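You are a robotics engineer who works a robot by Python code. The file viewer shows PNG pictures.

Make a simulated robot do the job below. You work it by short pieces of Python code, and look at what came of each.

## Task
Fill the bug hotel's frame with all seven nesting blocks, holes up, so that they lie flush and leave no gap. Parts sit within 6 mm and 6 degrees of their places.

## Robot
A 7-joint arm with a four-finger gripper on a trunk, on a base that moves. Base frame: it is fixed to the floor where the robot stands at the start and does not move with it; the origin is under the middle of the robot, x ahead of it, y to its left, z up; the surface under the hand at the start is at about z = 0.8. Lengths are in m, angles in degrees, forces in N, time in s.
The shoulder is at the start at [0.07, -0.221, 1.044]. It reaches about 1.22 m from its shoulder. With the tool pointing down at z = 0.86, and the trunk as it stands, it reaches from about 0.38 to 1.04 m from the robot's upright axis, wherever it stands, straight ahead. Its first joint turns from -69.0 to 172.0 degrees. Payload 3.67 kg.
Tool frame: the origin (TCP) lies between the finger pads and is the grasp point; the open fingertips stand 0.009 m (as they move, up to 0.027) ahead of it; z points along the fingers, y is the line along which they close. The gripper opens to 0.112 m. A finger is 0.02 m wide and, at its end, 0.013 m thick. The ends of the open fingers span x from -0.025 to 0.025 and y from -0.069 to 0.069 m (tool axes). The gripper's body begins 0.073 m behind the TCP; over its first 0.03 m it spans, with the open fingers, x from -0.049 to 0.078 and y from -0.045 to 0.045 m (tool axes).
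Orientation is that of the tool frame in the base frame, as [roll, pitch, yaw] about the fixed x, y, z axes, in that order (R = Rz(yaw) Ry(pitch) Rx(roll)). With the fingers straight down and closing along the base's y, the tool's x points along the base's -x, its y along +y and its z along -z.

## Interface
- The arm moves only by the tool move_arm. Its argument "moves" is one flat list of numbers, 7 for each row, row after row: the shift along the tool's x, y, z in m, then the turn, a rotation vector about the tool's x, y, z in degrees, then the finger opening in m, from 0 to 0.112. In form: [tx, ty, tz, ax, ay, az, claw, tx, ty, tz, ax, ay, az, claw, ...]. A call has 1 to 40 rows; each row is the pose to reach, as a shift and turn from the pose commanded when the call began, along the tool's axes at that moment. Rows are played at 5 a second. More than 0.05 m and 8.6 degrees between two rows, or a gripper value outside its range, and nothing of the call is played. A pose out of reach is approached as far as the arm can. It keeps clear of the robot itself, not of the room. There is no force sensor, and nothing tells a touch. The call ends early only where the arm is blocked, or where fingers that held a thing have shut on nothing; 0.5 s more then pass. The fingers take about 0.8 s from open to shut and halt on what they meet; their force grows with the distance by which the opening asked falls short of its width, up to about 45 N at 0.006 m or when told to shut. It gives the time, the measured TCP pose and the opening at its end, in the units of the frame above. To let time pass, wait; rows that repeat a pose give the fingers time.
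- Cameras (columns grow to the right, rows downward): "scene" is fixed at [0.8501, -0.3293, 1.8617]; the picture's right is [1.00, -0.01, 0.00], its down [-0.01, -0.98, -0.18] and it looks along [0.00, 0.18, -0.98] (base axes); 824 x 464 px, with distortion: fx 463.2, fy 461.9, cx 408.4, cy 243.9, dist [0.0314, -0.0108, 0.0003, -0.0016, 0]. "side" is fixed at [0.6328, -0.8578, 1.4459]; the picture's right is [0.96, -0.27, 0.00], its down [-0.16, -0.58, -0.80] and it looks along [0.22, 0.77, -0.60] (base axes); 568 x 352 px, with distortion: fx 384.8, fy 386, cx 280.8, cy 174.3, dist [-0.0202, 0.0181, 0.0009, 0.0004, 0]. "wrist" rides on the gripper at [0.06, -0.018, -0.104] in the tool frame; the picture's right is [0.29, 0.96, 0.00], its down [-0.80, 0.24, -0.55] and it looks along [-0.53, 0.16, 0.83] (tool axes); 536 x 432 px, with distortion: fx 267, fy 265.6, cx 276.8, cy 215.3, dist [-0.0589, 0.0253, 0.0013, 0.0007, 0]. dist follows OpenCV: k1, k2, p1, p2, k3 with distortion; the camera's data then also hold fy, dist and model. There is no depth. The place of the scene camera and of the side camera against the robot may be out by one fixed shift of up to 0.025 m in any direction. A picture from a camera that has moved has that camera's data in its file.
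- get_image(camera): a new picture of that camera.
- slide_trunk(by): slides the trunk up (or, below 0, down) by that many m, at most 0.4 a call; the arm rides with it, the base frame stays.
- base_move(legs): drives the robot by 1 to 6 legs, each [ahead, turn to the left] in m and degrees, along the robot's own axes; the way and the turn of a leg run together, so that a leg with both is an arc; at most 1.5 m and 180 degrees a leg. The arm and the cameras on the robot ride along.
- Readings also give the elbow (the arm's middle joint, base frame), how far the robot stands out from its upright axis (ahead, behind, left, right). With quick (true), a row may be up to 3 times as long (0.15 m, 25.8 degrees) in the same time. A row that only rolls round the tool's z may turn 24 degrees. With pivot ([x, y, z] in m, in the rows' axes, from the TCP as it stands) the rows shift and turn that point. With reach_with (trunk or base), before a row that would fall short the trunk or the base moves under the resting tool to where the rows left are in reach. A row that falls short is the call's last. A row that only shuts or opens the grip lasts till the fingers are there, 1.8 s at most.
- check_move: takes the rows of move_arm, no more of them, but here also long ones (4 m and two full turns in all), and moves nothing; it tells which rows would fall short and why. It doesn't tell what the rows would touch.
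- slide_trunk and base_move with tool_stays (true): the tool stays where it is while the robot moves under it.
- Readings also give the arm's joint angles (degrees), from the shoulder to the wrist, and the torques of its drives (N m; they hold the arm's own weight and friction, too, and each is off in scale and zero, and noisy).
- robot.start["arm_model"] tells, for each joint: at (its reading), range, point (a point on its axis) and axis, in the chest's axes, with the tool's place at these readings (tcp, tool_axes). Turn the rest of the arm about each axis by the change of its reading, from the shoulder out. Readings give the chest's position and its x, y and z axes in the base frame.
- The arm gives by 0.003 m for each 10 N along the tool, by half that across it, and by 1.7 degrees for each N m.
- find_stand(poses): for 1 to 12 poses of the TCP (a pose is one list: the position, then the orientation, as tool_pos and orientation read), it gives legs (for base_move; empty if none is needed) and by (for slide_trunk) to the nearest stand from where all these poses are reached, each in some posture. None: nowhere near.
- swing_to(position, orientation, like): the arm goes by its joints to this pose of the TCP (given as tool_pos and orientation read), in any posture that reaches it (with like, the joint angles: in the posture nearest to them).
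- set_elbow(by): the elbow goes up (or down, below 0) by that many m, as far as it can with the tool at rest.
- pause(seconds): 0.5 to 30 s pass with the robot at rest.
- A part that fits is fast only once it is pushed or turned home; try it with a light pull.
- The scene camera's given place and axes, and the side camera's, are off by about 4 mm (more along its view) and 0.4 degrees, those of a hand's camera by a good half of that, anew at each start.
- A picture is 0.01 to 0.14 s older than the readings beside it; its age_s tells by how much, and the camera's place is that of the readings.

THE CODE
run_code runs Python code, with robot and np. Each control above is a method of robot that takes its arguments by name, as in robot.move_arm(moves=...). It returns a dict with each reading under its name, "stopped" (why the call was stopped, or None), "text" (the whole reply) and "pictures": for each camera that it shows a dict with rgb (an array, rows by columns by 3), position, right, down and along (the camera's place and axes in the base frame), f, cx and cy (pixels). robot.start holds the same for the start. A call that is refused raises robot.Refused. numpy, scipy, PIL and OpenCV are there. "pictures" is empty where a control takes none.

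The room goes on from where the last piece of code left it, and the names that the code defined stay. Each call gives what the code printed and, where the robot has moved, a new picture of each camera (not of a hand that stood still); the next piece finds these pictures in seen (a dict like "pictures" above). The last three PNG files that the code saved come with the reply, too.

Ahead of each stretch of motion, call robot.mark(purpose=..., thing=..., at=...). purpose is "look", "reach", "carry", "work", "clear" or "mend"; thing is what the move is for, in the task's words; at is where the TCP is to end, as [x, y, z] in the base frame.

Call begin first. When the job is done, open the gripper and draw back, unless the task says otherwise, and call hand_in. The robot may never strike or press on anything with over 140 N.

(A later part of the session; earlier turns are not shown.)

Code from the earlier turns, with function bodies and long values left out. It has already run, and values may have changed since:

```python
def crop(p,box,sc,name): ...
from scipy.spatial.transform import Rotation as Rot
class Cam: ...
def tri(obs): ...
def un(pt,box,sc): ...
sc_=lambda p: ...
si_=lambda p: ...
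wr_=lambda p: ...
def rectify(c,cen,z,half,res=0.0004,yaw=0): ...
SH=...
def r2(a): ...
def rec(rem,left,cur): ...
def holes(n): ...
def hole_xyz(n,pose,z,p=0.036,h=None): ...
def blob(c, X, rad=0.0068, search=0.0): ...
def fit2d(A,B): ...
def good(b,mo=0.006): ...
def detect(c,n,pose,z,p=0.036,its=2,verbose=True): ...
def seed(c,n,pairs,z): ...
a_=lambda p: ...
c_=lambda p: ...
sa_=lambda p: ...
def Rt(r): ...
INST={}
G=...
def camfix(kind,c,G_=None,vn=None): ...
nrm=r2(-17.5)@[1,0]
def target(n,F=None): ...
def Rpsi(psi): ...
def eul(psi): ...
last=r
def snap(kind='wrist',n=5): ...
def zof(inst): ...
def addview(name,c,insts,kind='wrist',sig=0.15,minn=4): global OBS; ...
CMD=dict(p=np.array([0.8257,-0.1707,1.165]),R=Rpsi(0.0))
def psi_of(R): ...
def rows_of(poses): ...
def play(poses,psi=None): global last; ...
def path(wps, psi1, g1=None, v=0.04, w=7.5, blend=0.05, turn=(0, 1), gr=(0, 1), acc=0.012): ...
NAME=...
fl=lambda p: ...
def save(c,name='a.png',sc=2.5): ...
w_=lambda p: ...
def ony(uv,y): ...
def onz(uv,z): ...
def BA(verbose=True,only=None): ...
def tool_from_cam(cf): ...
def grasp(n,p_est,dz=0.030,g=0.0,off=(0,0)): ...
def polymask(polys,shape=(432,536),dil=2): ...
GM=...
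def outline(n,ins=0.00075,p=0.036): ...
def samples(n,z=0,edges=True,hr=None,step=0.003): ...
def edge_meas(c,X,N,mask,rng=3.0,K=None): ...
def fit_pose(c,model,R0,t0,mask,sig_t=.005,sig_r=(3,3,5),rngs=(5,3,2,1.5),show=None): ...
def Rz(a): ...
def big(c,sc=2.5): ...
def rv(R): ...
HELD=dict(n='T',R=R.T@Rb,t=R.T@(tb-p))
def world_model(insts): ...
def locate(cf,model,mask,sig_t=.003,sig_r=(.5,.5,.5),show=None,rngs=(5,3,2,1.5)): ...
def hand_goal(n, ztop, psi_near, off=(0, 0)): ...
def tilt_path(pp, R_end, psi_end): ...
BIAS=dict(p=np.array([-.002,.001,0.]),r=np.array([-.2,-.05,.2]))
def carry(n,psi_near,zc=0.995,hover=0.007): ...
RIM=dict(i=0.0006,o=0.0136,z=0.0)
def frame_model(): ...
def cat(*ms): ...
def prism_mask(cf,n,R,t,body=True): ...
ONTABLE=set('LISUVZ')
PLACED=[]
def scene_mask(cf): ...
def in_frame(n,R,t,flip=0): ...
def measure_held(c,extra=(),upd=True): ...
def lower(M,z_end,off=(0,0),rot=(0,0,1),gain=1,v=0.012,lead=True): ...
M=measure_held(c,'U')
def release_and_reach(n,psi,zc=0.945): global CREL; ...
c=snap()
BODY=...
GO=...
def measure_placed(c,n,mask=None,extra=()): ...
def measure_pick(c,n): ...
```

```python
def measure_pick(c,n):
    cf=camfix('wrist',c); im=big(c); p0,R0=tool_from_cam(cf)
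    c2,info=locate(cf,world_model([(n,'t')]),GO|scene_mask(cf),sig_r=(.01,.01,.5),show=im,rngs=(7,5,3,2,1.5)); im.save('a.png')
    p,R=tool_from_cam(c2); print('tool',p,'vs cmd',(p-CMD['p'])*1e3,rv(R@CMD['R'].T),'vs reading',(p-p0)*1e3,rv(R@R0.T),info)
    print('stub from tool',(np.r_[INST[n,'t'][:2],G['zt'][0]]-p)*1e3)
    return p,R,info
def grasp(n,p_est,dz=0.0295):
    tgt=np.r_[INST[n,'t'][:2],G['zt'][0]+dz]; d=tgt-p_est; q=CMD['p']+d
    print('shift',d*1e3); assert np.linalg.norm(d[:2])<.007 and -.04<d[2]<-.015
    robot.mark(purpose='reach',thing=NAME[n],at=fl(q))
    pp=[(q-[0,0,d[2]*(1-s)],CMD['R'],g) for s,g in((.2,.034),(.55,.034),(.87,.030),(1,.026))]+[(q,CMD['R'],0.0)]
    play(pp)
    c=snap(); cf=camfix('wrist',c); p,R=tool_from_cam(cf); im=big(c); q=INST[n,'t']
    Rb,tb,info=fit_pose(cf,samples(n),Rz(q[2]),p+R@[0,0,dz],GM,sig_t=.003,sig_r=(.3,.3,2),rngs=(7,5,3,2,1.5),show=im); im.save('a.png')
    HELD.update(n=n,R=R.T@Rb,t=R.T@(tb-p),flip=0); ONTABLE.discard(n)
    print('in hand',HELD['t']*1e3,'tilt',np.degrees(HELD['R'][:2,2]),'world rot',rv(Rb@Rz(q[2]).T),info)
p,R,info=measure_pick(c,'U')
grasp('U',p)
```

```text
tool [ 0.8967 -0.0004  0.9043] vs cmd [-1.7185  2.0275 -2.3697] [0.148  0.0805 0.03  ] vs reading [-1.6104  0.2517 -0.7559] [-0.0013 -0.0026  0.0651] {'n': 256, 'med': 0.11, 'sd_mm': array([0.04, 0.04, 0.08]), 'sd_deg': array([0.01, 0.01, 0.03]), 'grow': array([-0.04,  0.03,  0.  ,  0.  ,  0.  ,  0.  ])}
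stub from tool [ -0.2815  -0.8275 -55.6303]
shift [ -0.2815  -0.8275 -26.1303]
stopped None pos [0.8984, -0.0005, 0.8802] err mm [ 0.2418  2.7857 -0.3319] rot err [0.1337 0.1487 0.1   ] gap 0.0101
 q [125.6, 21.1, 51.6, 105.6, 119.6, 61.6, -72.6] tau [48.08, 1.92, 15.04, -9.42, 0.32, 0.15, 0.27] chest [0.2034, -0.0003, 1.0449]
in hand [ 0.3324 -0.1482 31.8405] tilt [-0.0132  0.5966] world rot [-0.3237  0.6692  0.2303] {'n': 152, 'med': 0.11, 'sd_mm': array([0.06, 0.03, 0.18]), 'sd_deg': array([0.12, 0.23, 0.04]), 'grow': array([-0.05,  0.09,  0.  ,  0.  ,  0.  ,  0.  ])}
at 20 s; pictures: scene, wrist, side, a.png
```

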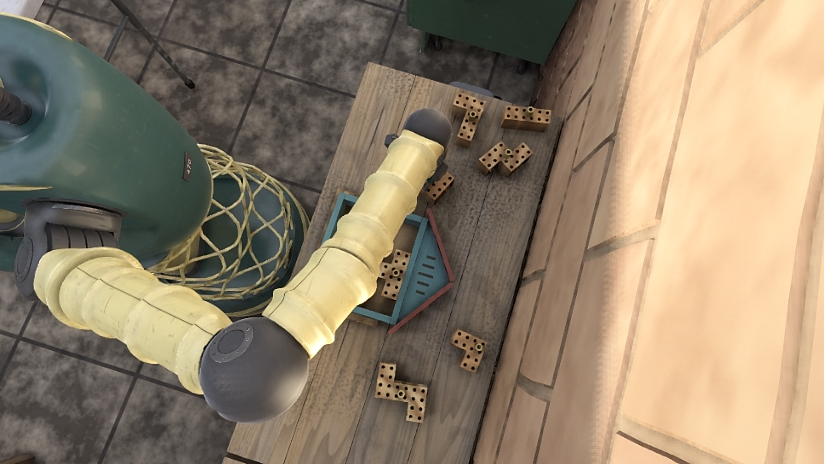

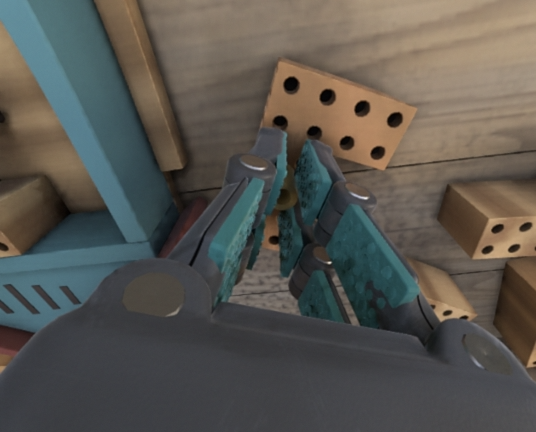

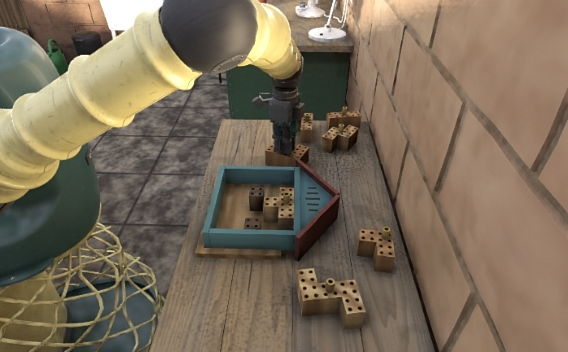

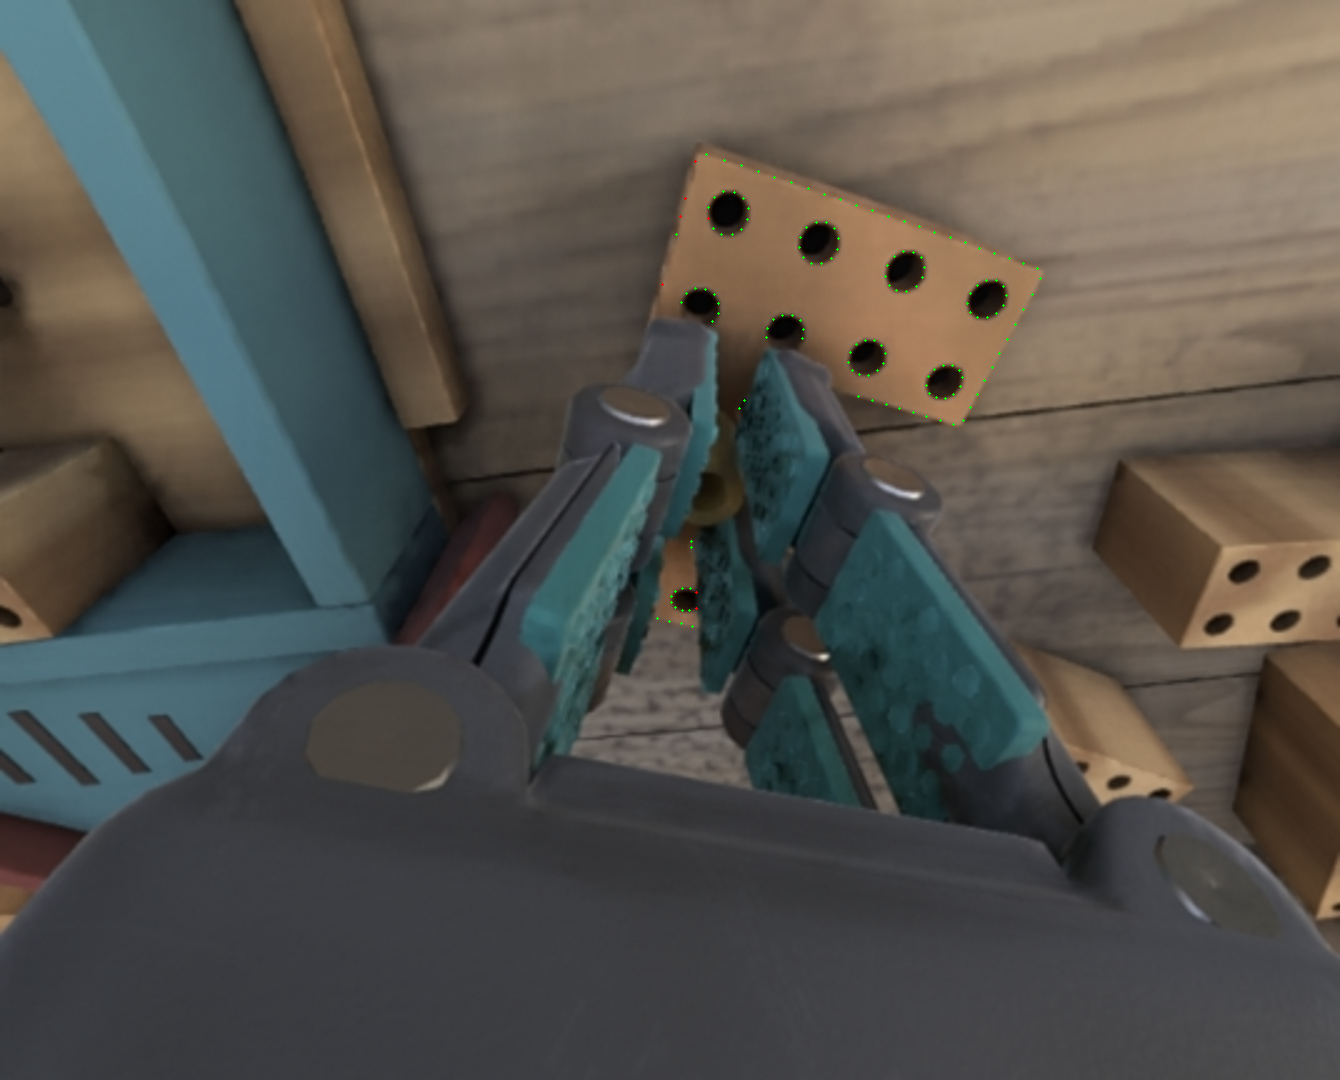

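```python
GM=GM|polymask([[w_(p) for p in q] for q in ([(690,320),(720,335),(718,440),(690,520),(665,545),(660,600),(632,672),(580,740),(560,600)],[(766,348),(742,400),(735,440),(745,505),(698,530),(697,620),(703,692),(722,700),(750,770),(850,600)],[(712,405),(740,420),(748,520),(690,530),(680,500)])])
def soft_end(pp,tail=(0.006,0.0028,0.001,0.0002)):
    # ease into the last pose from straight above
    p,R,g=pp[-1]; keep=[x for x in pp if np.linalg.norm(x[0]-p)>0.0095]
    return keep+[(p+[0,0,d],R,g) for d in tail[:-1]]+[(p,R,g)]
def level_held():
    a=psi_of(Rpsi(0)); Rb=Rpsi(0)@HELD['R']; HELD['R']=Rpsi(0).T@Rz(np.degrees(np.arctan2(Rb[1,0],Rb[0,0])))
def carry(n,psi_near,zc=0.995,hover=0.006):
    level_held()
    pg,Rg,ps=hand_goal(n,G['zf'][0]+0.05+hover,psi_near)
    pg=pg-BIAS['p']; Rg=Rot.from_rotvec(-BIAS['r'],degrees=True).as_matrix()@Rg
    a=CMD['p']; L=np.linalg.norm((pg-a)[:2])+zc-a[2]+zc-pg[2]-.035
    pp=path([[a[0],a[1],zc],[pg[0],pg[1],zc],pg],ps,blend=[(0.03,0.04),(0.04,0.028)],turn=(0.09/L,1-0.025/L))
    pp=soft_end(tilt_path(pp,Rg,ps))
    cl=clearance(pp); ck=robot.check_move(moves=rows_of(pp))['text']; print(len(pp),ck,'psi',ps,'clear',cl)
    if 'every row' not in ck or cl[0]<0.008 or cl[2]<0.02: return
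    robot.mark(purpose='carry',thing=NAME[n],at=fl(pg-[0,0,.05+hover]))
    return play(pp,ps)
def clearance(pp):
    # least distance of the held block's underside to stubs, loose blocks and the roof; and to the wall
    def grid(n): return np.array([((c_[0]+a)*.036,(c_[1]+b)*.036,0) for c_ in SH[n] for a in np.linspace(-.48,.48,7) for b in np.linspace(-.48,.48,7)])
    O=[];lab=[]
    for i in [(k,'t') for k in ONTABLE]+[(k,'p') for k in PLACED]:
        q=INST[i]; X=np.array([(.0075*np.cos(a),.0075*np.sin(a),.024) for a in np.arange(8)*np.pi/4])
        if i[1]=='t': X=np.vstack([X,grid(i[0])])
        O.append(X@Rz(q[2]).T+np.r_[q[:2],zof(i)]); lab+=[i]*len(X)
    q=INST['F','t']; X=np.array([(.09+.105*u+w,s*.145*(1-u),.015) for u in np.linspace(0,1,40) for s in(-1,1) for w in(0,.012)])
    O.append(X@Rz(q[2]).T+np.r_[q[:2],G['zf'][0]]); lab+=['roof']*len(X); O=np.vstack(O)
    B=grid(HELD['n'])-[0,0,.05]; best=(9,None); wall=9; prev=(CMD['p'],CMD['R'])
    for p,R,g in pp:
        W0=(B@HELD['R'].T+HELD['t'])@prev[1].T+prev[0]; W1=(B@HELD['R'].T+HELD['t'])@R.T+p; prev=(p,R)
        for u in(.33,.67,1):
            W=W0+(W1-W0)*u; d=W[:,None]-O[None]; d[...,2]=np.clip(d[...,2],0,None); d=np.linalg.norm(d,axis=2).min(0)
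            if d.min()<best[0]: best=(round(float(d.min()),4),lab[d.argmin()])
            wall=min(wall,1.137-(W[:,:2]@nrm).max())
    return (*best,round(float(wall),3))
BIAS.update(p=np.array([-.0016,.0017,-.0005]),r=np.array([.1,.05,.05]))
if carry('U',-197.5):
    c=snap(); M=measure_held(c)
```

```text
31 every row is in reach psi -197.60978096351243 clear (0.0172, ('T', 'p'), 0.209)
stopped None pos [0.7899, -0.1298, 0.9485] err mm [-1.2905  0.9095  1.1622] rot err [0.1953 0.0201 0.2598] gap 0.0101
 q [151.7, 24.5, 30.3, 123.5, 134.4, 50.8, 69.6] tau [36.37, -5.5, 10.06, -10.86, 0.23, 0.43, 0.24] chest [0.2033, -0.0004, 1.0446]
in hand [ 0.3493 -0.2884 31.888 ] tilt [-0.1921  0.5091] change [0.5094 0.1916 0.1263] {'n': 135, 'med': 0.12, 'sd_mm': array([0.05, 0.04, 0.18]), 'sd_deg': array([0.18, 0.18, 0.04]), 'grow': array([-0.07,  0.06,  0.  ,  0.  ,  0.  ,  0.  ])}
tool [ 0.7883 -0.13    0.9467] vs cmd [-2.8795  0.7446 -0.6127] [ 0.0957 -0.0309  0.1575] vs reading [-2.4302 -1.3831 -1.7091] [-0.1583 -0.0177  0.063 ] {'n': 510, 'med': 0.13, 'sd_mm': array([0.14, 0.16, 0.11]), 'sd_deg': array([0.04, 0.04, 0.02]), 'grow': array([-0.14,  0.02,  0.12, -0.27, -0.3 ,  0.  ])}
block top err mm [-0.8763 -1.141  55.8404] bottom [-0.6386 -0.6797  5.8431] rot [ 0.5287 -0.2723 -0.0185]
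at 27 s; pictures: scene, wrist, side, a.png
```

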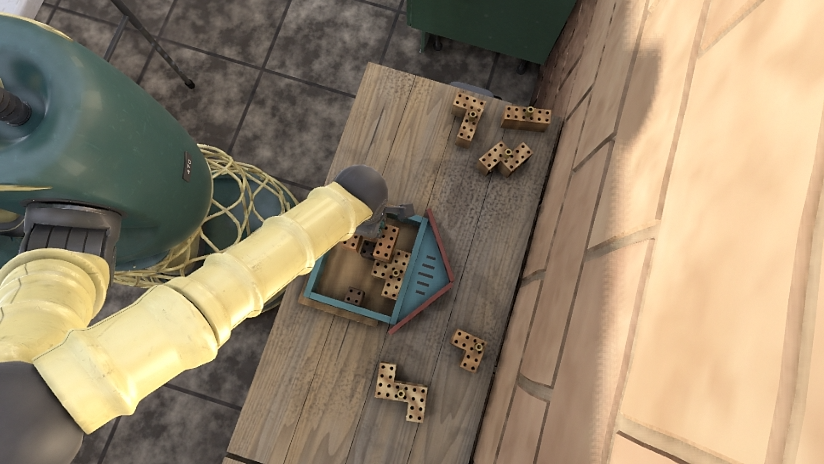

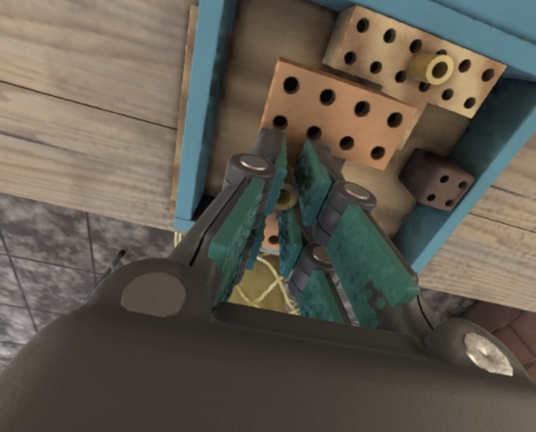

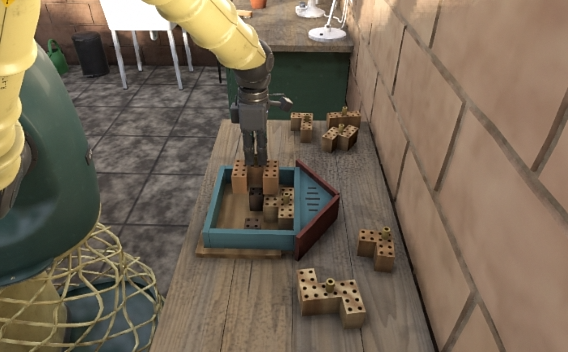

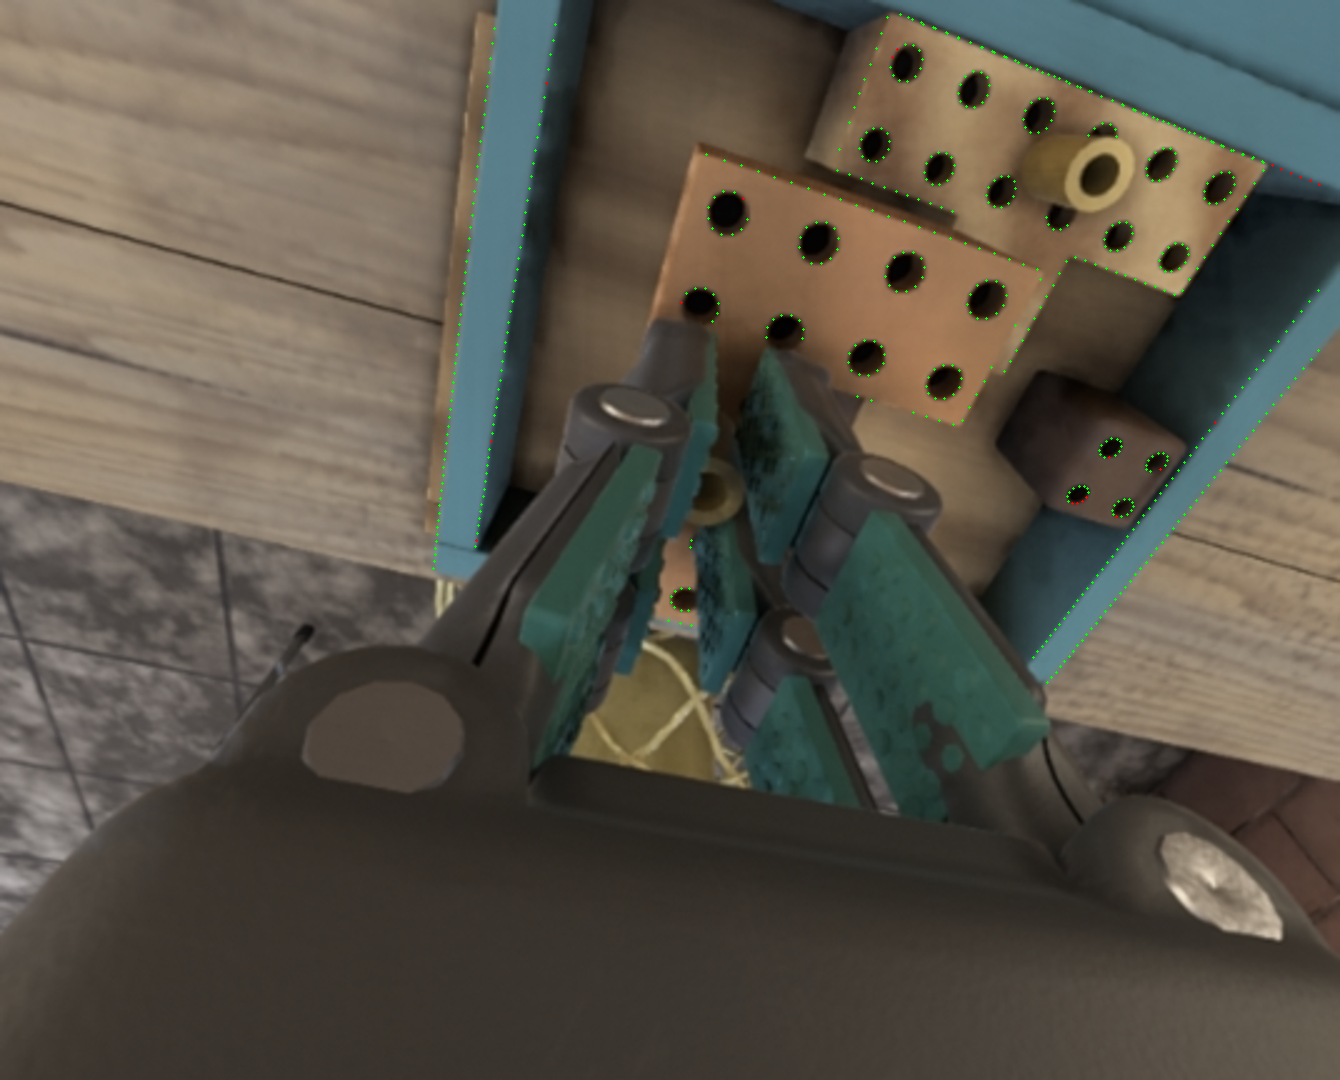

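```python
def side_check(M,kind='side'):
    s=camfix(kind,snap(kind)); n=HELD['n']; RF=r2(INST['F','t'][2])
    yaw=np.degrees(np.arctan2(M['Rb'][1,0],M['Rb'][0,0]))
    for k,q,z in [(n,np.r_[M['tb'][:2],yaw],M['tb'][2]),('F',INST['F','t'],G['zf'][0])]+[(k,INST[k,'p'],G['zp'][0]) for k in PLACED]:
        bs=[blob(s,x) for x in hole_xyz(k,q,z)]; o=np.array([b['off'] for b in bs if good(b,.003)])
        if len(o): print(kind,k,len(o),'offset mm',np.median(o,0)@RF*1e3)
    return s
s=side_check(M); crop(s.rgb.astype(np.uint8),(190,120,330,260),7,'b.png'); print(last['elbow'])
```

```text
side U 15 offset mm [-0.0305  1.4006]
side F 5 offset mm [ 0.0652 -0.1381]
side T 11 offset mm [0.0731 0.0996]
[0.5309, -0.4203, 1.4548]
at 27 s; pictures: b.png
```

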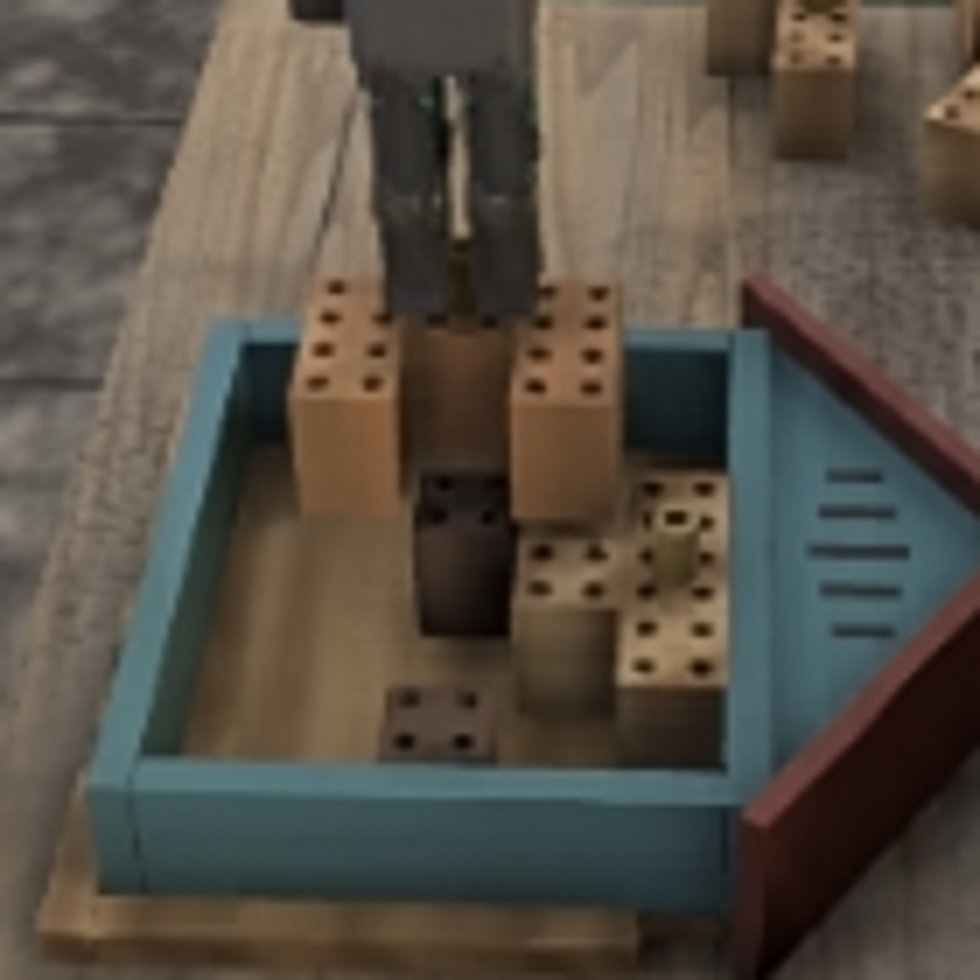

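```python
s1=side_check(M,'scene'); crop(s1.rgb.astype(np.uint8),(320,200,440,320),8,'b.png')
RF=r2(INST['F','t'][2])
for cam in (s,s1):
    X=np.c_[holes('U')*.036,np.zeros(20)]@M['Rb'].T+M['tb']
    for h,x in zip(holes('U'),X):
        b=blob(cam,x)
        if good(b,.003): print(h,(b['off']@RF*1e3).round(2),round(b['r'],2),round(b['rms'],3))
    print()
```

```text
scene U 9 offset mm [0.1781 0.4826]
scene F 3 offset mm [ 0.1284 -0.0554]
scene T 13 offset mm [0.0363 0.0808]
[-1.25 -0.25] [0.24 0.54] 3.28 0.038
[-1.25  0.25] [0.06 1.26] 3.49 0.033
[-0.75  0.25] [0.31 1.27] 3.35 0.063
[-0.25  0.25] [0.05 0.94] 3.02 0.053
[0.25 0.25] [0.1  1.95] 3.38 0.067
[ 1.25 -0.25] [-0.09  1.7 ] 3.21 0.021
[1.25 0.25] [-0.28  2.26] 3.18 0.028
[-1.25  0.75] [-0.21  0.78] 3.12 0.031
[-1.25  1.25] [0.22 1.33] 3.23 0.011
[-0.75  0.75] [-0.23  1.85] 3.62 0.04
[-0.75  1.25] [-0.08  1.85] 3.06 0.038
[0.75 0.75] [-0.26  1.88] 3.1 0.032
[0.75 1.25] [0.08 1.8 ] 2.86 0.034
[1.25 0.75] [-0.3   1.96] 3.4 0.021
[1.25 1.25] [-0.14  1.9 ] 3.49 0.025

[-1.25 -0.25] [0.08 0.68] 3.64 0.023
[-1.25  0.25] [0.18 0.5 ] 3.54 0.025
[-0.75 -0.25] [0.54 0.41] 3.29 0.065
[-1.25  0.75] [0.51 0.17] 3.32 0.071
[-1.25  1.25] [0.07 0.49] 3.73 0.034
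[-0.75  0.75] [-0.    0.39] 3.53 0.04
[-0.75  1.25] [0.15 0.52] 3.59 0.047
[0.75 0.75] [ 0.18 -0.29] 3.22 0.074
[0.75 1.25] [0.07 0.6 ] 3.55 0.065
at 27 s; pictures: b.png
```

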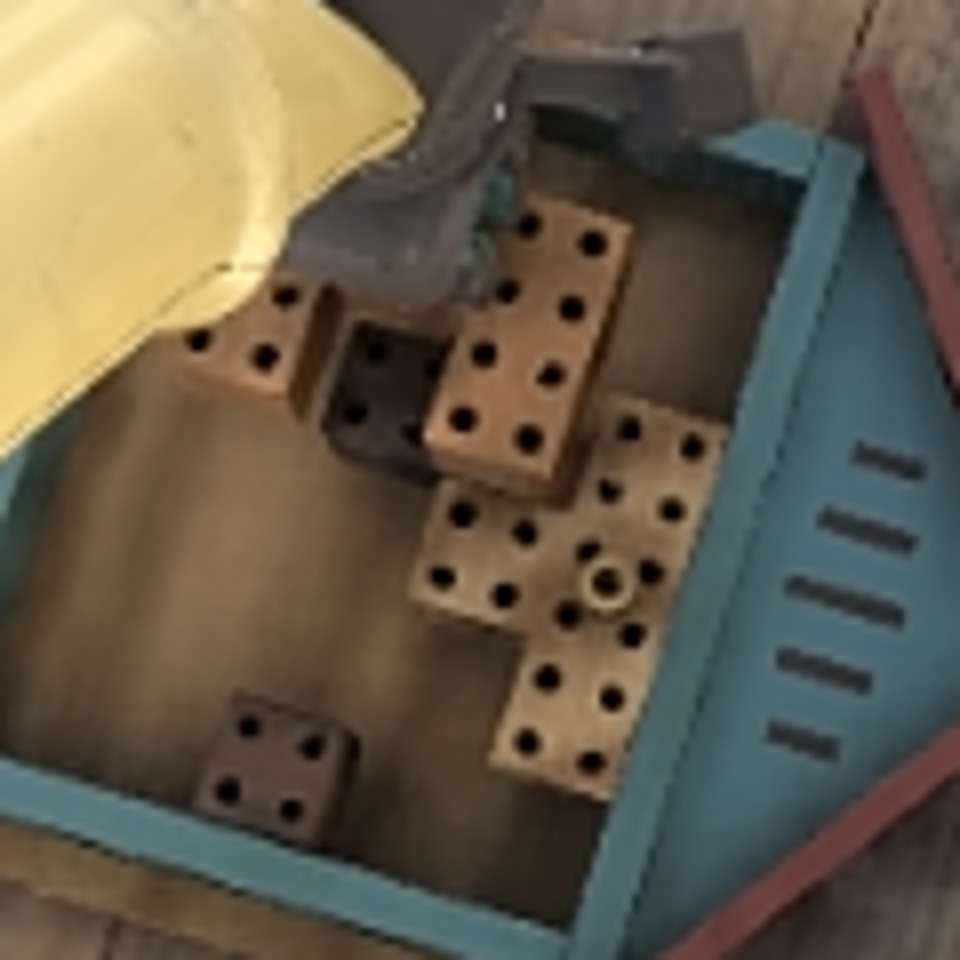

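```python
M['e'][:2]=M['eb'][:2]=[-.00075,-.00085]
lower(M,0.010,rot=(0,0,0))
c=snap(); M=measure_held(c); s=side_check(M); s1=side_check(M,'scene')
```

```text
correct [0.969  0.5882 0.    ] [0. 0. 0.] dz -45.84039177803301
stopped None pos [0.7915, -0.1276, 0.9025] err mm [-0.6595  2.5212  1.0026] rot err [0.1953 0.0201 0.2598] gap 0.0101
 q [148.2, 22.7, 28.5, 124.5, 131.2, 45.7, 71.9] tau [39.18, -3.13, 9.96, -9.28, 0.16, 0.24, 0.19] chest [0.2034, -0.0003, 1.0447]
in hand [ 0.3371 -0.2944 31.7897] tilt [-0.2126  0.6137] change [ 0.1044  0.0207 -0.0299] {'n': 139, 'med': 0.12, 'sd_mm': array([0.05, 0.04, 0.17]), 'sd_deg': array([0.18, 0.17, 0.04]), 'grow': array([-0.  ,  0.06,  0.  ,  0.  ,  0.  ,  0.  ])}
tool [ 0.79   -0.129   0.9012] vs cmd [-2.1332  1.1083 -0.2858] [0.1827 0.0732 0.1835] vs reading [-3.8837 -1.0393 -0.6802] [0.0324 0.1232 0.1782] {'n': 484, 'med': 0.15, 'sd_mm': array([0.08, 0.08, 0.07]), 'sd_deg': array([0.03, 0.02, 0.02]), 'grow': array([-0.13,  0.11,  0.12, -0.23, -0.18,  0.  ])}
block top err mm [ 0.396   0.3133 10.4247] bottom [  0.5421   0.9112 -39.5715] rot [ 0.6851 -0.1677  0.0366]
side U 16 offset mm [0.2044 0.6233]
side F 6 offset mm [0.2496 0.0944]
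side T 12 offset mm [0.1199 0.0804]
scene U 7 offset mm [-0.007   0.1565]
scene F 4 offset mm [ 0.1913 -0.0215]
scene T 12 offset mm [0.0223 0.1413]
at 28 s; pictures: scene, wrist, side, a.png
```

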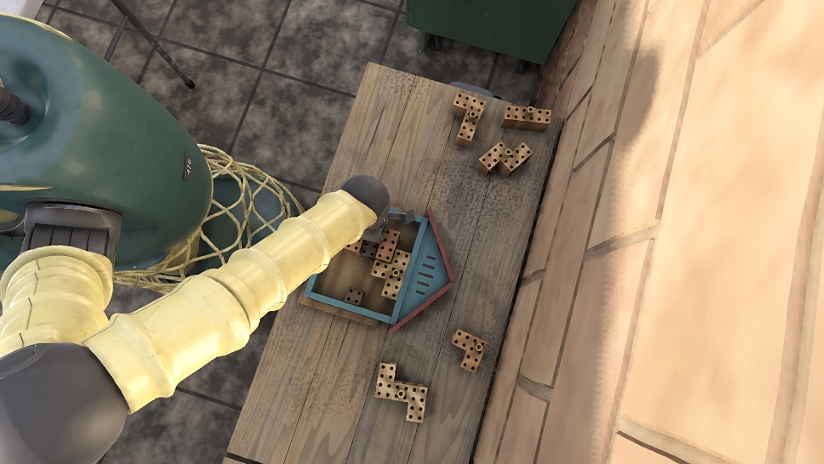

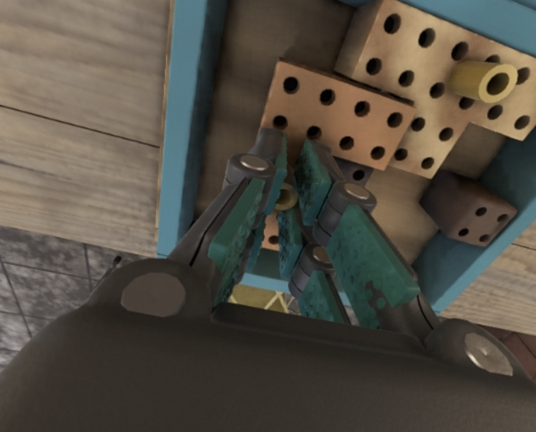

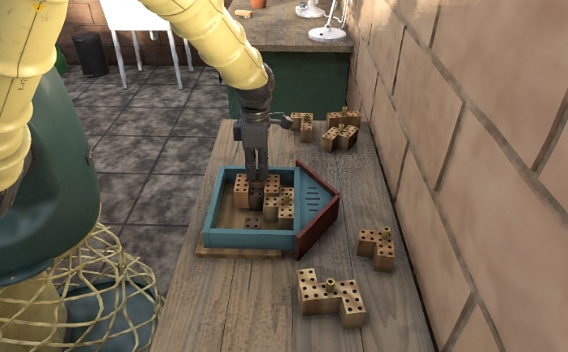

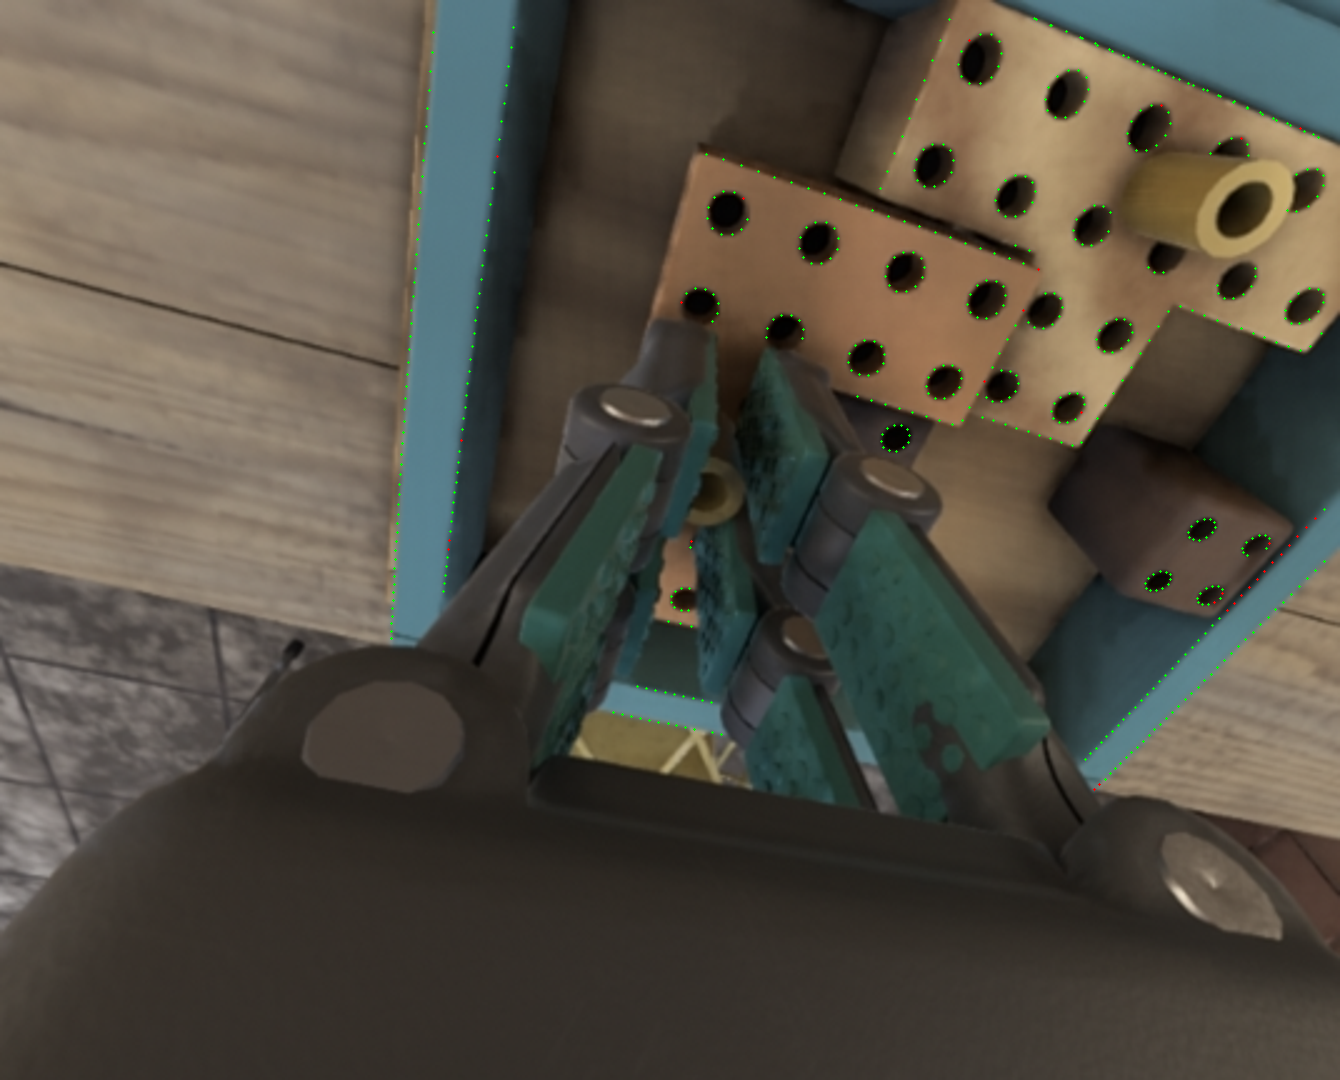

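```python
M['eb'][:2]=M['e'][:2]+[0,.0002]
lower(M,-0.0011,off=(0,-.0001),rot=(0,0,0),v=0.005)
c=snap(); M=measure_held(c); s=side_check(M)
```

```text
correct [-0.5308 -0.3722  0.    ] [0. 0. 0.] dz -11.524727881166882
stopped None pos [0.7912, -0.1299, 0.8914] err mm [-0.4287  0.5934  1.4273] rot err [ 0.0698 -0.0452  0.2599] gap 0.0101
 q [147.5, 22.2, 28.0, 124.9, 130.2, 44.4, 72.5] tau [35.02, -3.79, 9.47, -8.93, 0.45, 0.56, 0.09] chest [0.2033, -0.0004, 1.0447]
in hand [ 0.3511 -0.3505 31.6711] tilt [-0.3042  0.7831] change [0.1696 0.0914 0.0231] {'n': 141, 'med': 0.11, 'sd_mm': array([0.05, 0.04, 0.17]), 'sd_deg': array([0.18, 0.17, 0.04]), 'grow': array([-0.01,  0.06,  0.  ,  0.  ,  0.  ,  0.  ])}
tool [ 0.7889 -0.13    0.8905] vs cmd [-2.741   0.5171  0.5051] [0.1126 0.0718 0.1538] vs reading [-2.1525 -1.3194 -0.295 ] [-0.0936  0.1404 -0.0212] {'n': 446, 'med': 0.23, 'sd_mm': array([0.09, 0.08, 0.08]), 'sd_deg': array([0.03, 0.03, 0.02]), 'grow': array([-0.13,  0.11,  0.17, -0.19,  0.2 ,  0.  ])}
block top err mm [-0.3775 -0.9263 -0.1907] bottom [ -0.1312  -0.239  -50.1854] rot [ 0.7877 -0.2822 -0.0157]
side U 15 offset mm [0.0472 0.4315]
side F 5 offset mm [0.012  0.0475]
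side T 12 offset mm [0.0766 0.0377]
at 29 s; pictures: scene, wrist, side, a.png
```

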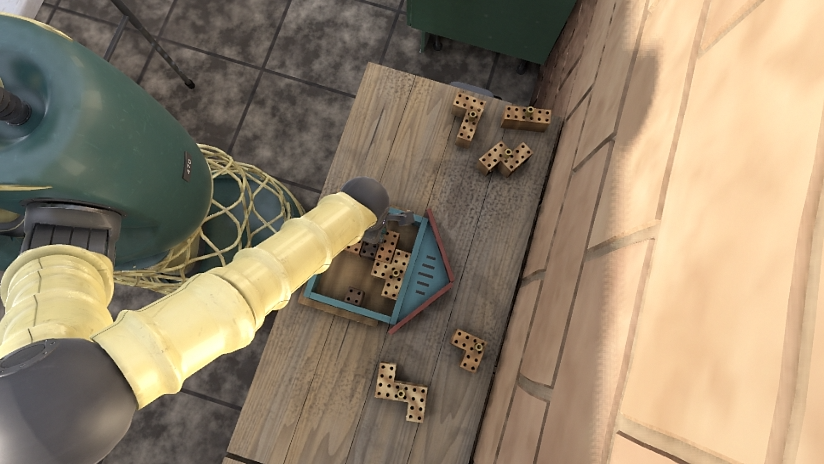

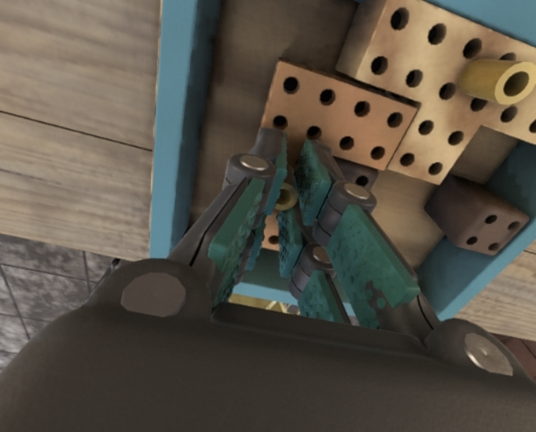

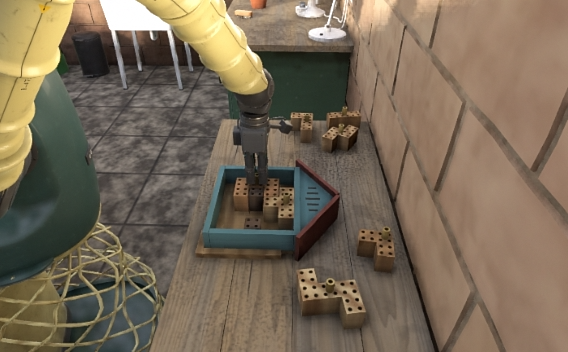

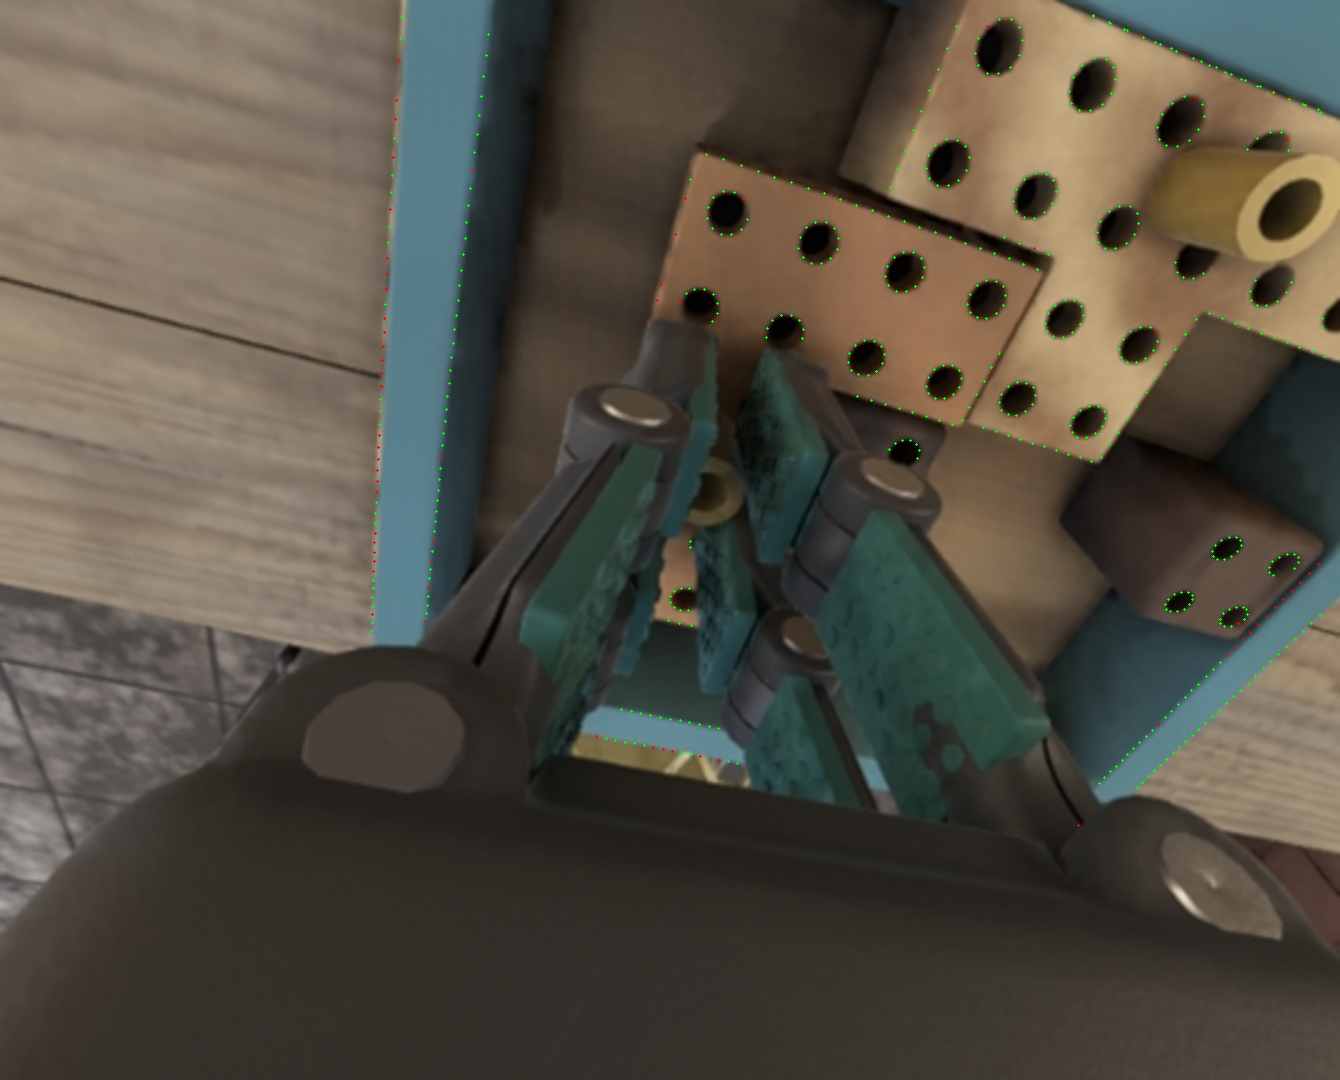

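```python
BIAS.update(p=np.array([-.0021,.0013,-.0005]))
def release_and_reach(n,psi,zc=0.948):
    global CREL
    h=HELD['n']; a=CMD['p'].copy()
    pg=np.r_[INST[n,'t'][:2],G['zt'][0]+0.058]-BIAS['p']
    L=np.linalg.norm((pg-a)[:2])+zc-a[2]+zc-pg[2]-.025
    g=CMD['g']; CMD['g']=0.034
    pp=path([[a[0],a[1],zc],[pg[0],pg[1],zc],pg],psi,blend=[(0.027,0.04),(0.04,0.024)],turn=(0.035/L,1-0.018/L)); CMD['g']=g
    pp=soft_end(tilt_path(pp,Rpsi(psi),psi))
    ck=robot.check_move(moves=rows_of(pp))['text']; print(len(pp),ck)
    if 'every row' not in ck: return
    robot.mark(purpose='clear',thing=NAME[h],at=fl(a))
    play([(a,CMD['R'],0.034)])
    if last['finger_gap']<0.028: print('fingers not open'); return
    PLACED.append(h); INST[h,'p']=target(h); HELD['n']=None
    CREL=snap(); measure_placed(CREL,h)
    robot.mark(purpose='reach',thing=NAME[n],at=fl(pg-[0,0,.028]))
    return play(pp,psi)
if release_and_reach('L',-111):
    c=snap(); p,R,info=measure_pick(c,'L')
```

```text
20 every row is in reach
stopped None pos [0.7905, -0.1283, 0.8899] err mm [-1.1287  2.1934 -0.0727] rot err [ 0.0698 -0.0452  0.2599] gap 0.0343
 q [147.4, 22.2, 28.0, 124.9, 130.2, 44.4, 72.5] tau [36.05, -2.6, 9.74, -10.38, 0.37, 0.19, 0.11] chest [0.2033, -0.0003, 1.0446]
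placed U [-0.252  -1.2133 -0.4979] [ 0.0164 -0.0005 -0.001 ] 450 0.21 232 0.11
stopped None pos [1.0129, 0.1483, 0.9074] err mm [-1.5422  1.6775  0.2378] rot err [-0.0574  0.1292 -0.1001] gap 0.0343
 q [117.5, 3.9, 57.4, 76.5, 126.0, 70.7, -10.7] tau [55.52, 9.0, 14.35, -10.44, 0.31, 0.38, 0.14] chest [0.2034, -0.0002, 1.045]
tool [1.0108 0.1487 0.907 ] vs cmd [-3.6669  2.1041 -0.2023] [-0.0826  0.1534 -0.0199] vs reading [-2.2119 -1.7388 -0.1404] [-0.0029  0.0006  0.0263] {'n': 253, 'med': 0.11, 'sd_mm': array([0.04, 0.04, 0.09]), 'sd_deg': array([0.01, 0.01, 0.03]), 'grow': array([-0.09,  0.03,  0.  ,  0.  ,  0.  ,  0.  ])}
stub from tool [  1.5669  -0.8041 -58.2977]
at 34 s; pictures: scene, wrist, side, a.png
```

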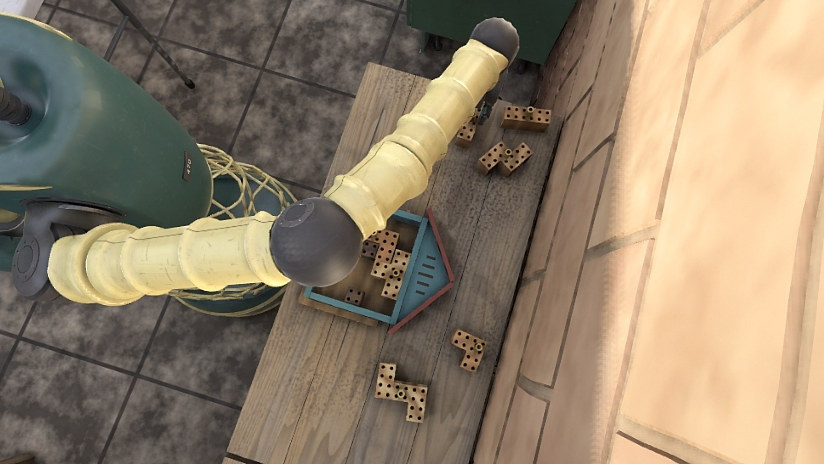

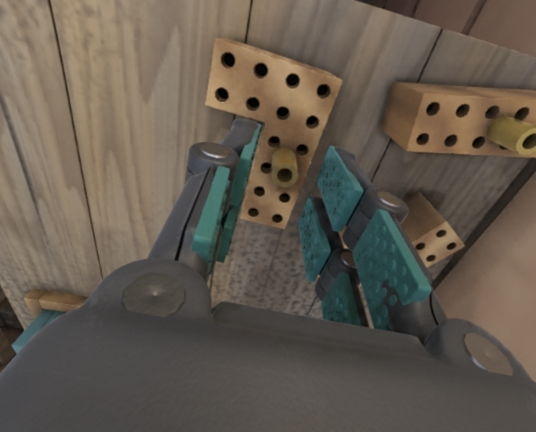

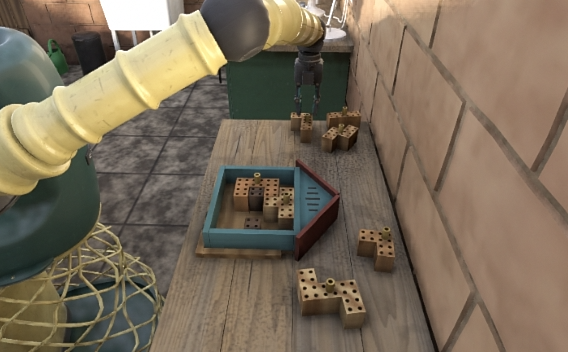

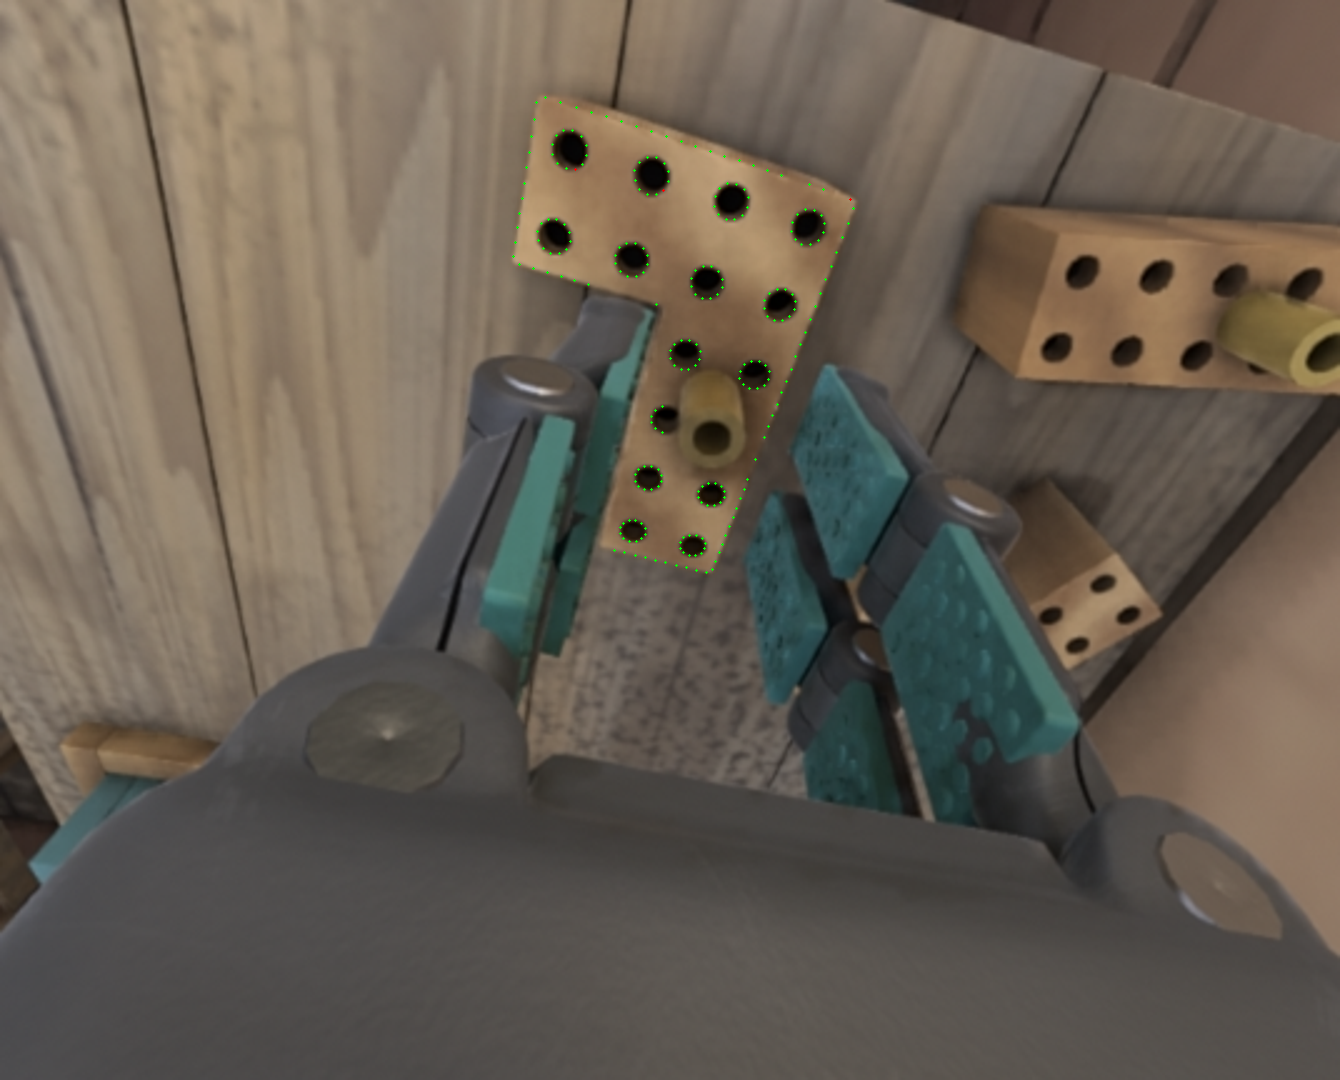

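```python
def fixed_check(kinds=('scene','side')):
    RF=r2(INST['F','t'][2]); out={}
    for kind in kinds:
        s=camfix(kind,snap(kind))
        for k in ['F']+PLACED:
            q=INST['F','t'] if k=='F' else target(k); z=G['zf'][0] if k=='F' else G['zp'][0]
            X=hole_xyz(k,q,z); bs=[blob(s,x) for x in X]; ii=[i for i,b in enumerate(bs) if good(b,.003) and b['rms']<.055]
            if len(ii)>=3:
                o=np.array([bs[i]['off'] for i in ii]); t,th,sc,e=fit2d(X[ii,:2],X[ii,:2]+o)
                print(kind,k,len(ii),'from place mm',(np.median(o,0)@RF*1e3).round(2),'yaw %.2f'%th); out[kind,k]=np.median(o,0)
    return out
fixed_check()
grasp('L',p)
```

```text
scene T 5 from place mm [0.93 0.32] yaw -0.26
scene U 7 from place mm [-0.43 -1.04] yaw -0.10
side F 6 from place mm [-0.02 -0.  ] yaw -0.08
side T 11 from place mm [1.   0.12] yaw -0.10
side U 19 from place mm [-0.28 -1.02] yaw 0.01
shift [  1.5669  -0.8041 -28.7977]
stopped None pos [1.0152, 0.1479, 0.8793] err mm [-0.8091  2.0817  0.9355] rot err [-0.0215  0.2226 -0.1002] gap 0.0101
 q [115.8, 3.8, 56.6, 76.6, 124.8, 69.1, -10.4] tau [56.3, 8.13, 15.06, -10.7, 0.35, 0.42, 0.1] chest [0.2034, -0.0003, 1.045]
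in hand [ 0.4135 -0.2292 29.721 ] tilt [-0.3249 -0.5658] world rot [ 0.0598 -0.4012  0.4188] {'n': 146, 'med': 0.13, 'sd_mm': array([0.03, 0.03, 0.1 ]), 'sd_deg': array([0.09, 0.26, 0.05]), 'grow': array([-0.11,  0.07,  0.  ,  0.  ,  0.  ,  0.  ])}
at 36 s; pictures: scene, wrist, side, a.png
```

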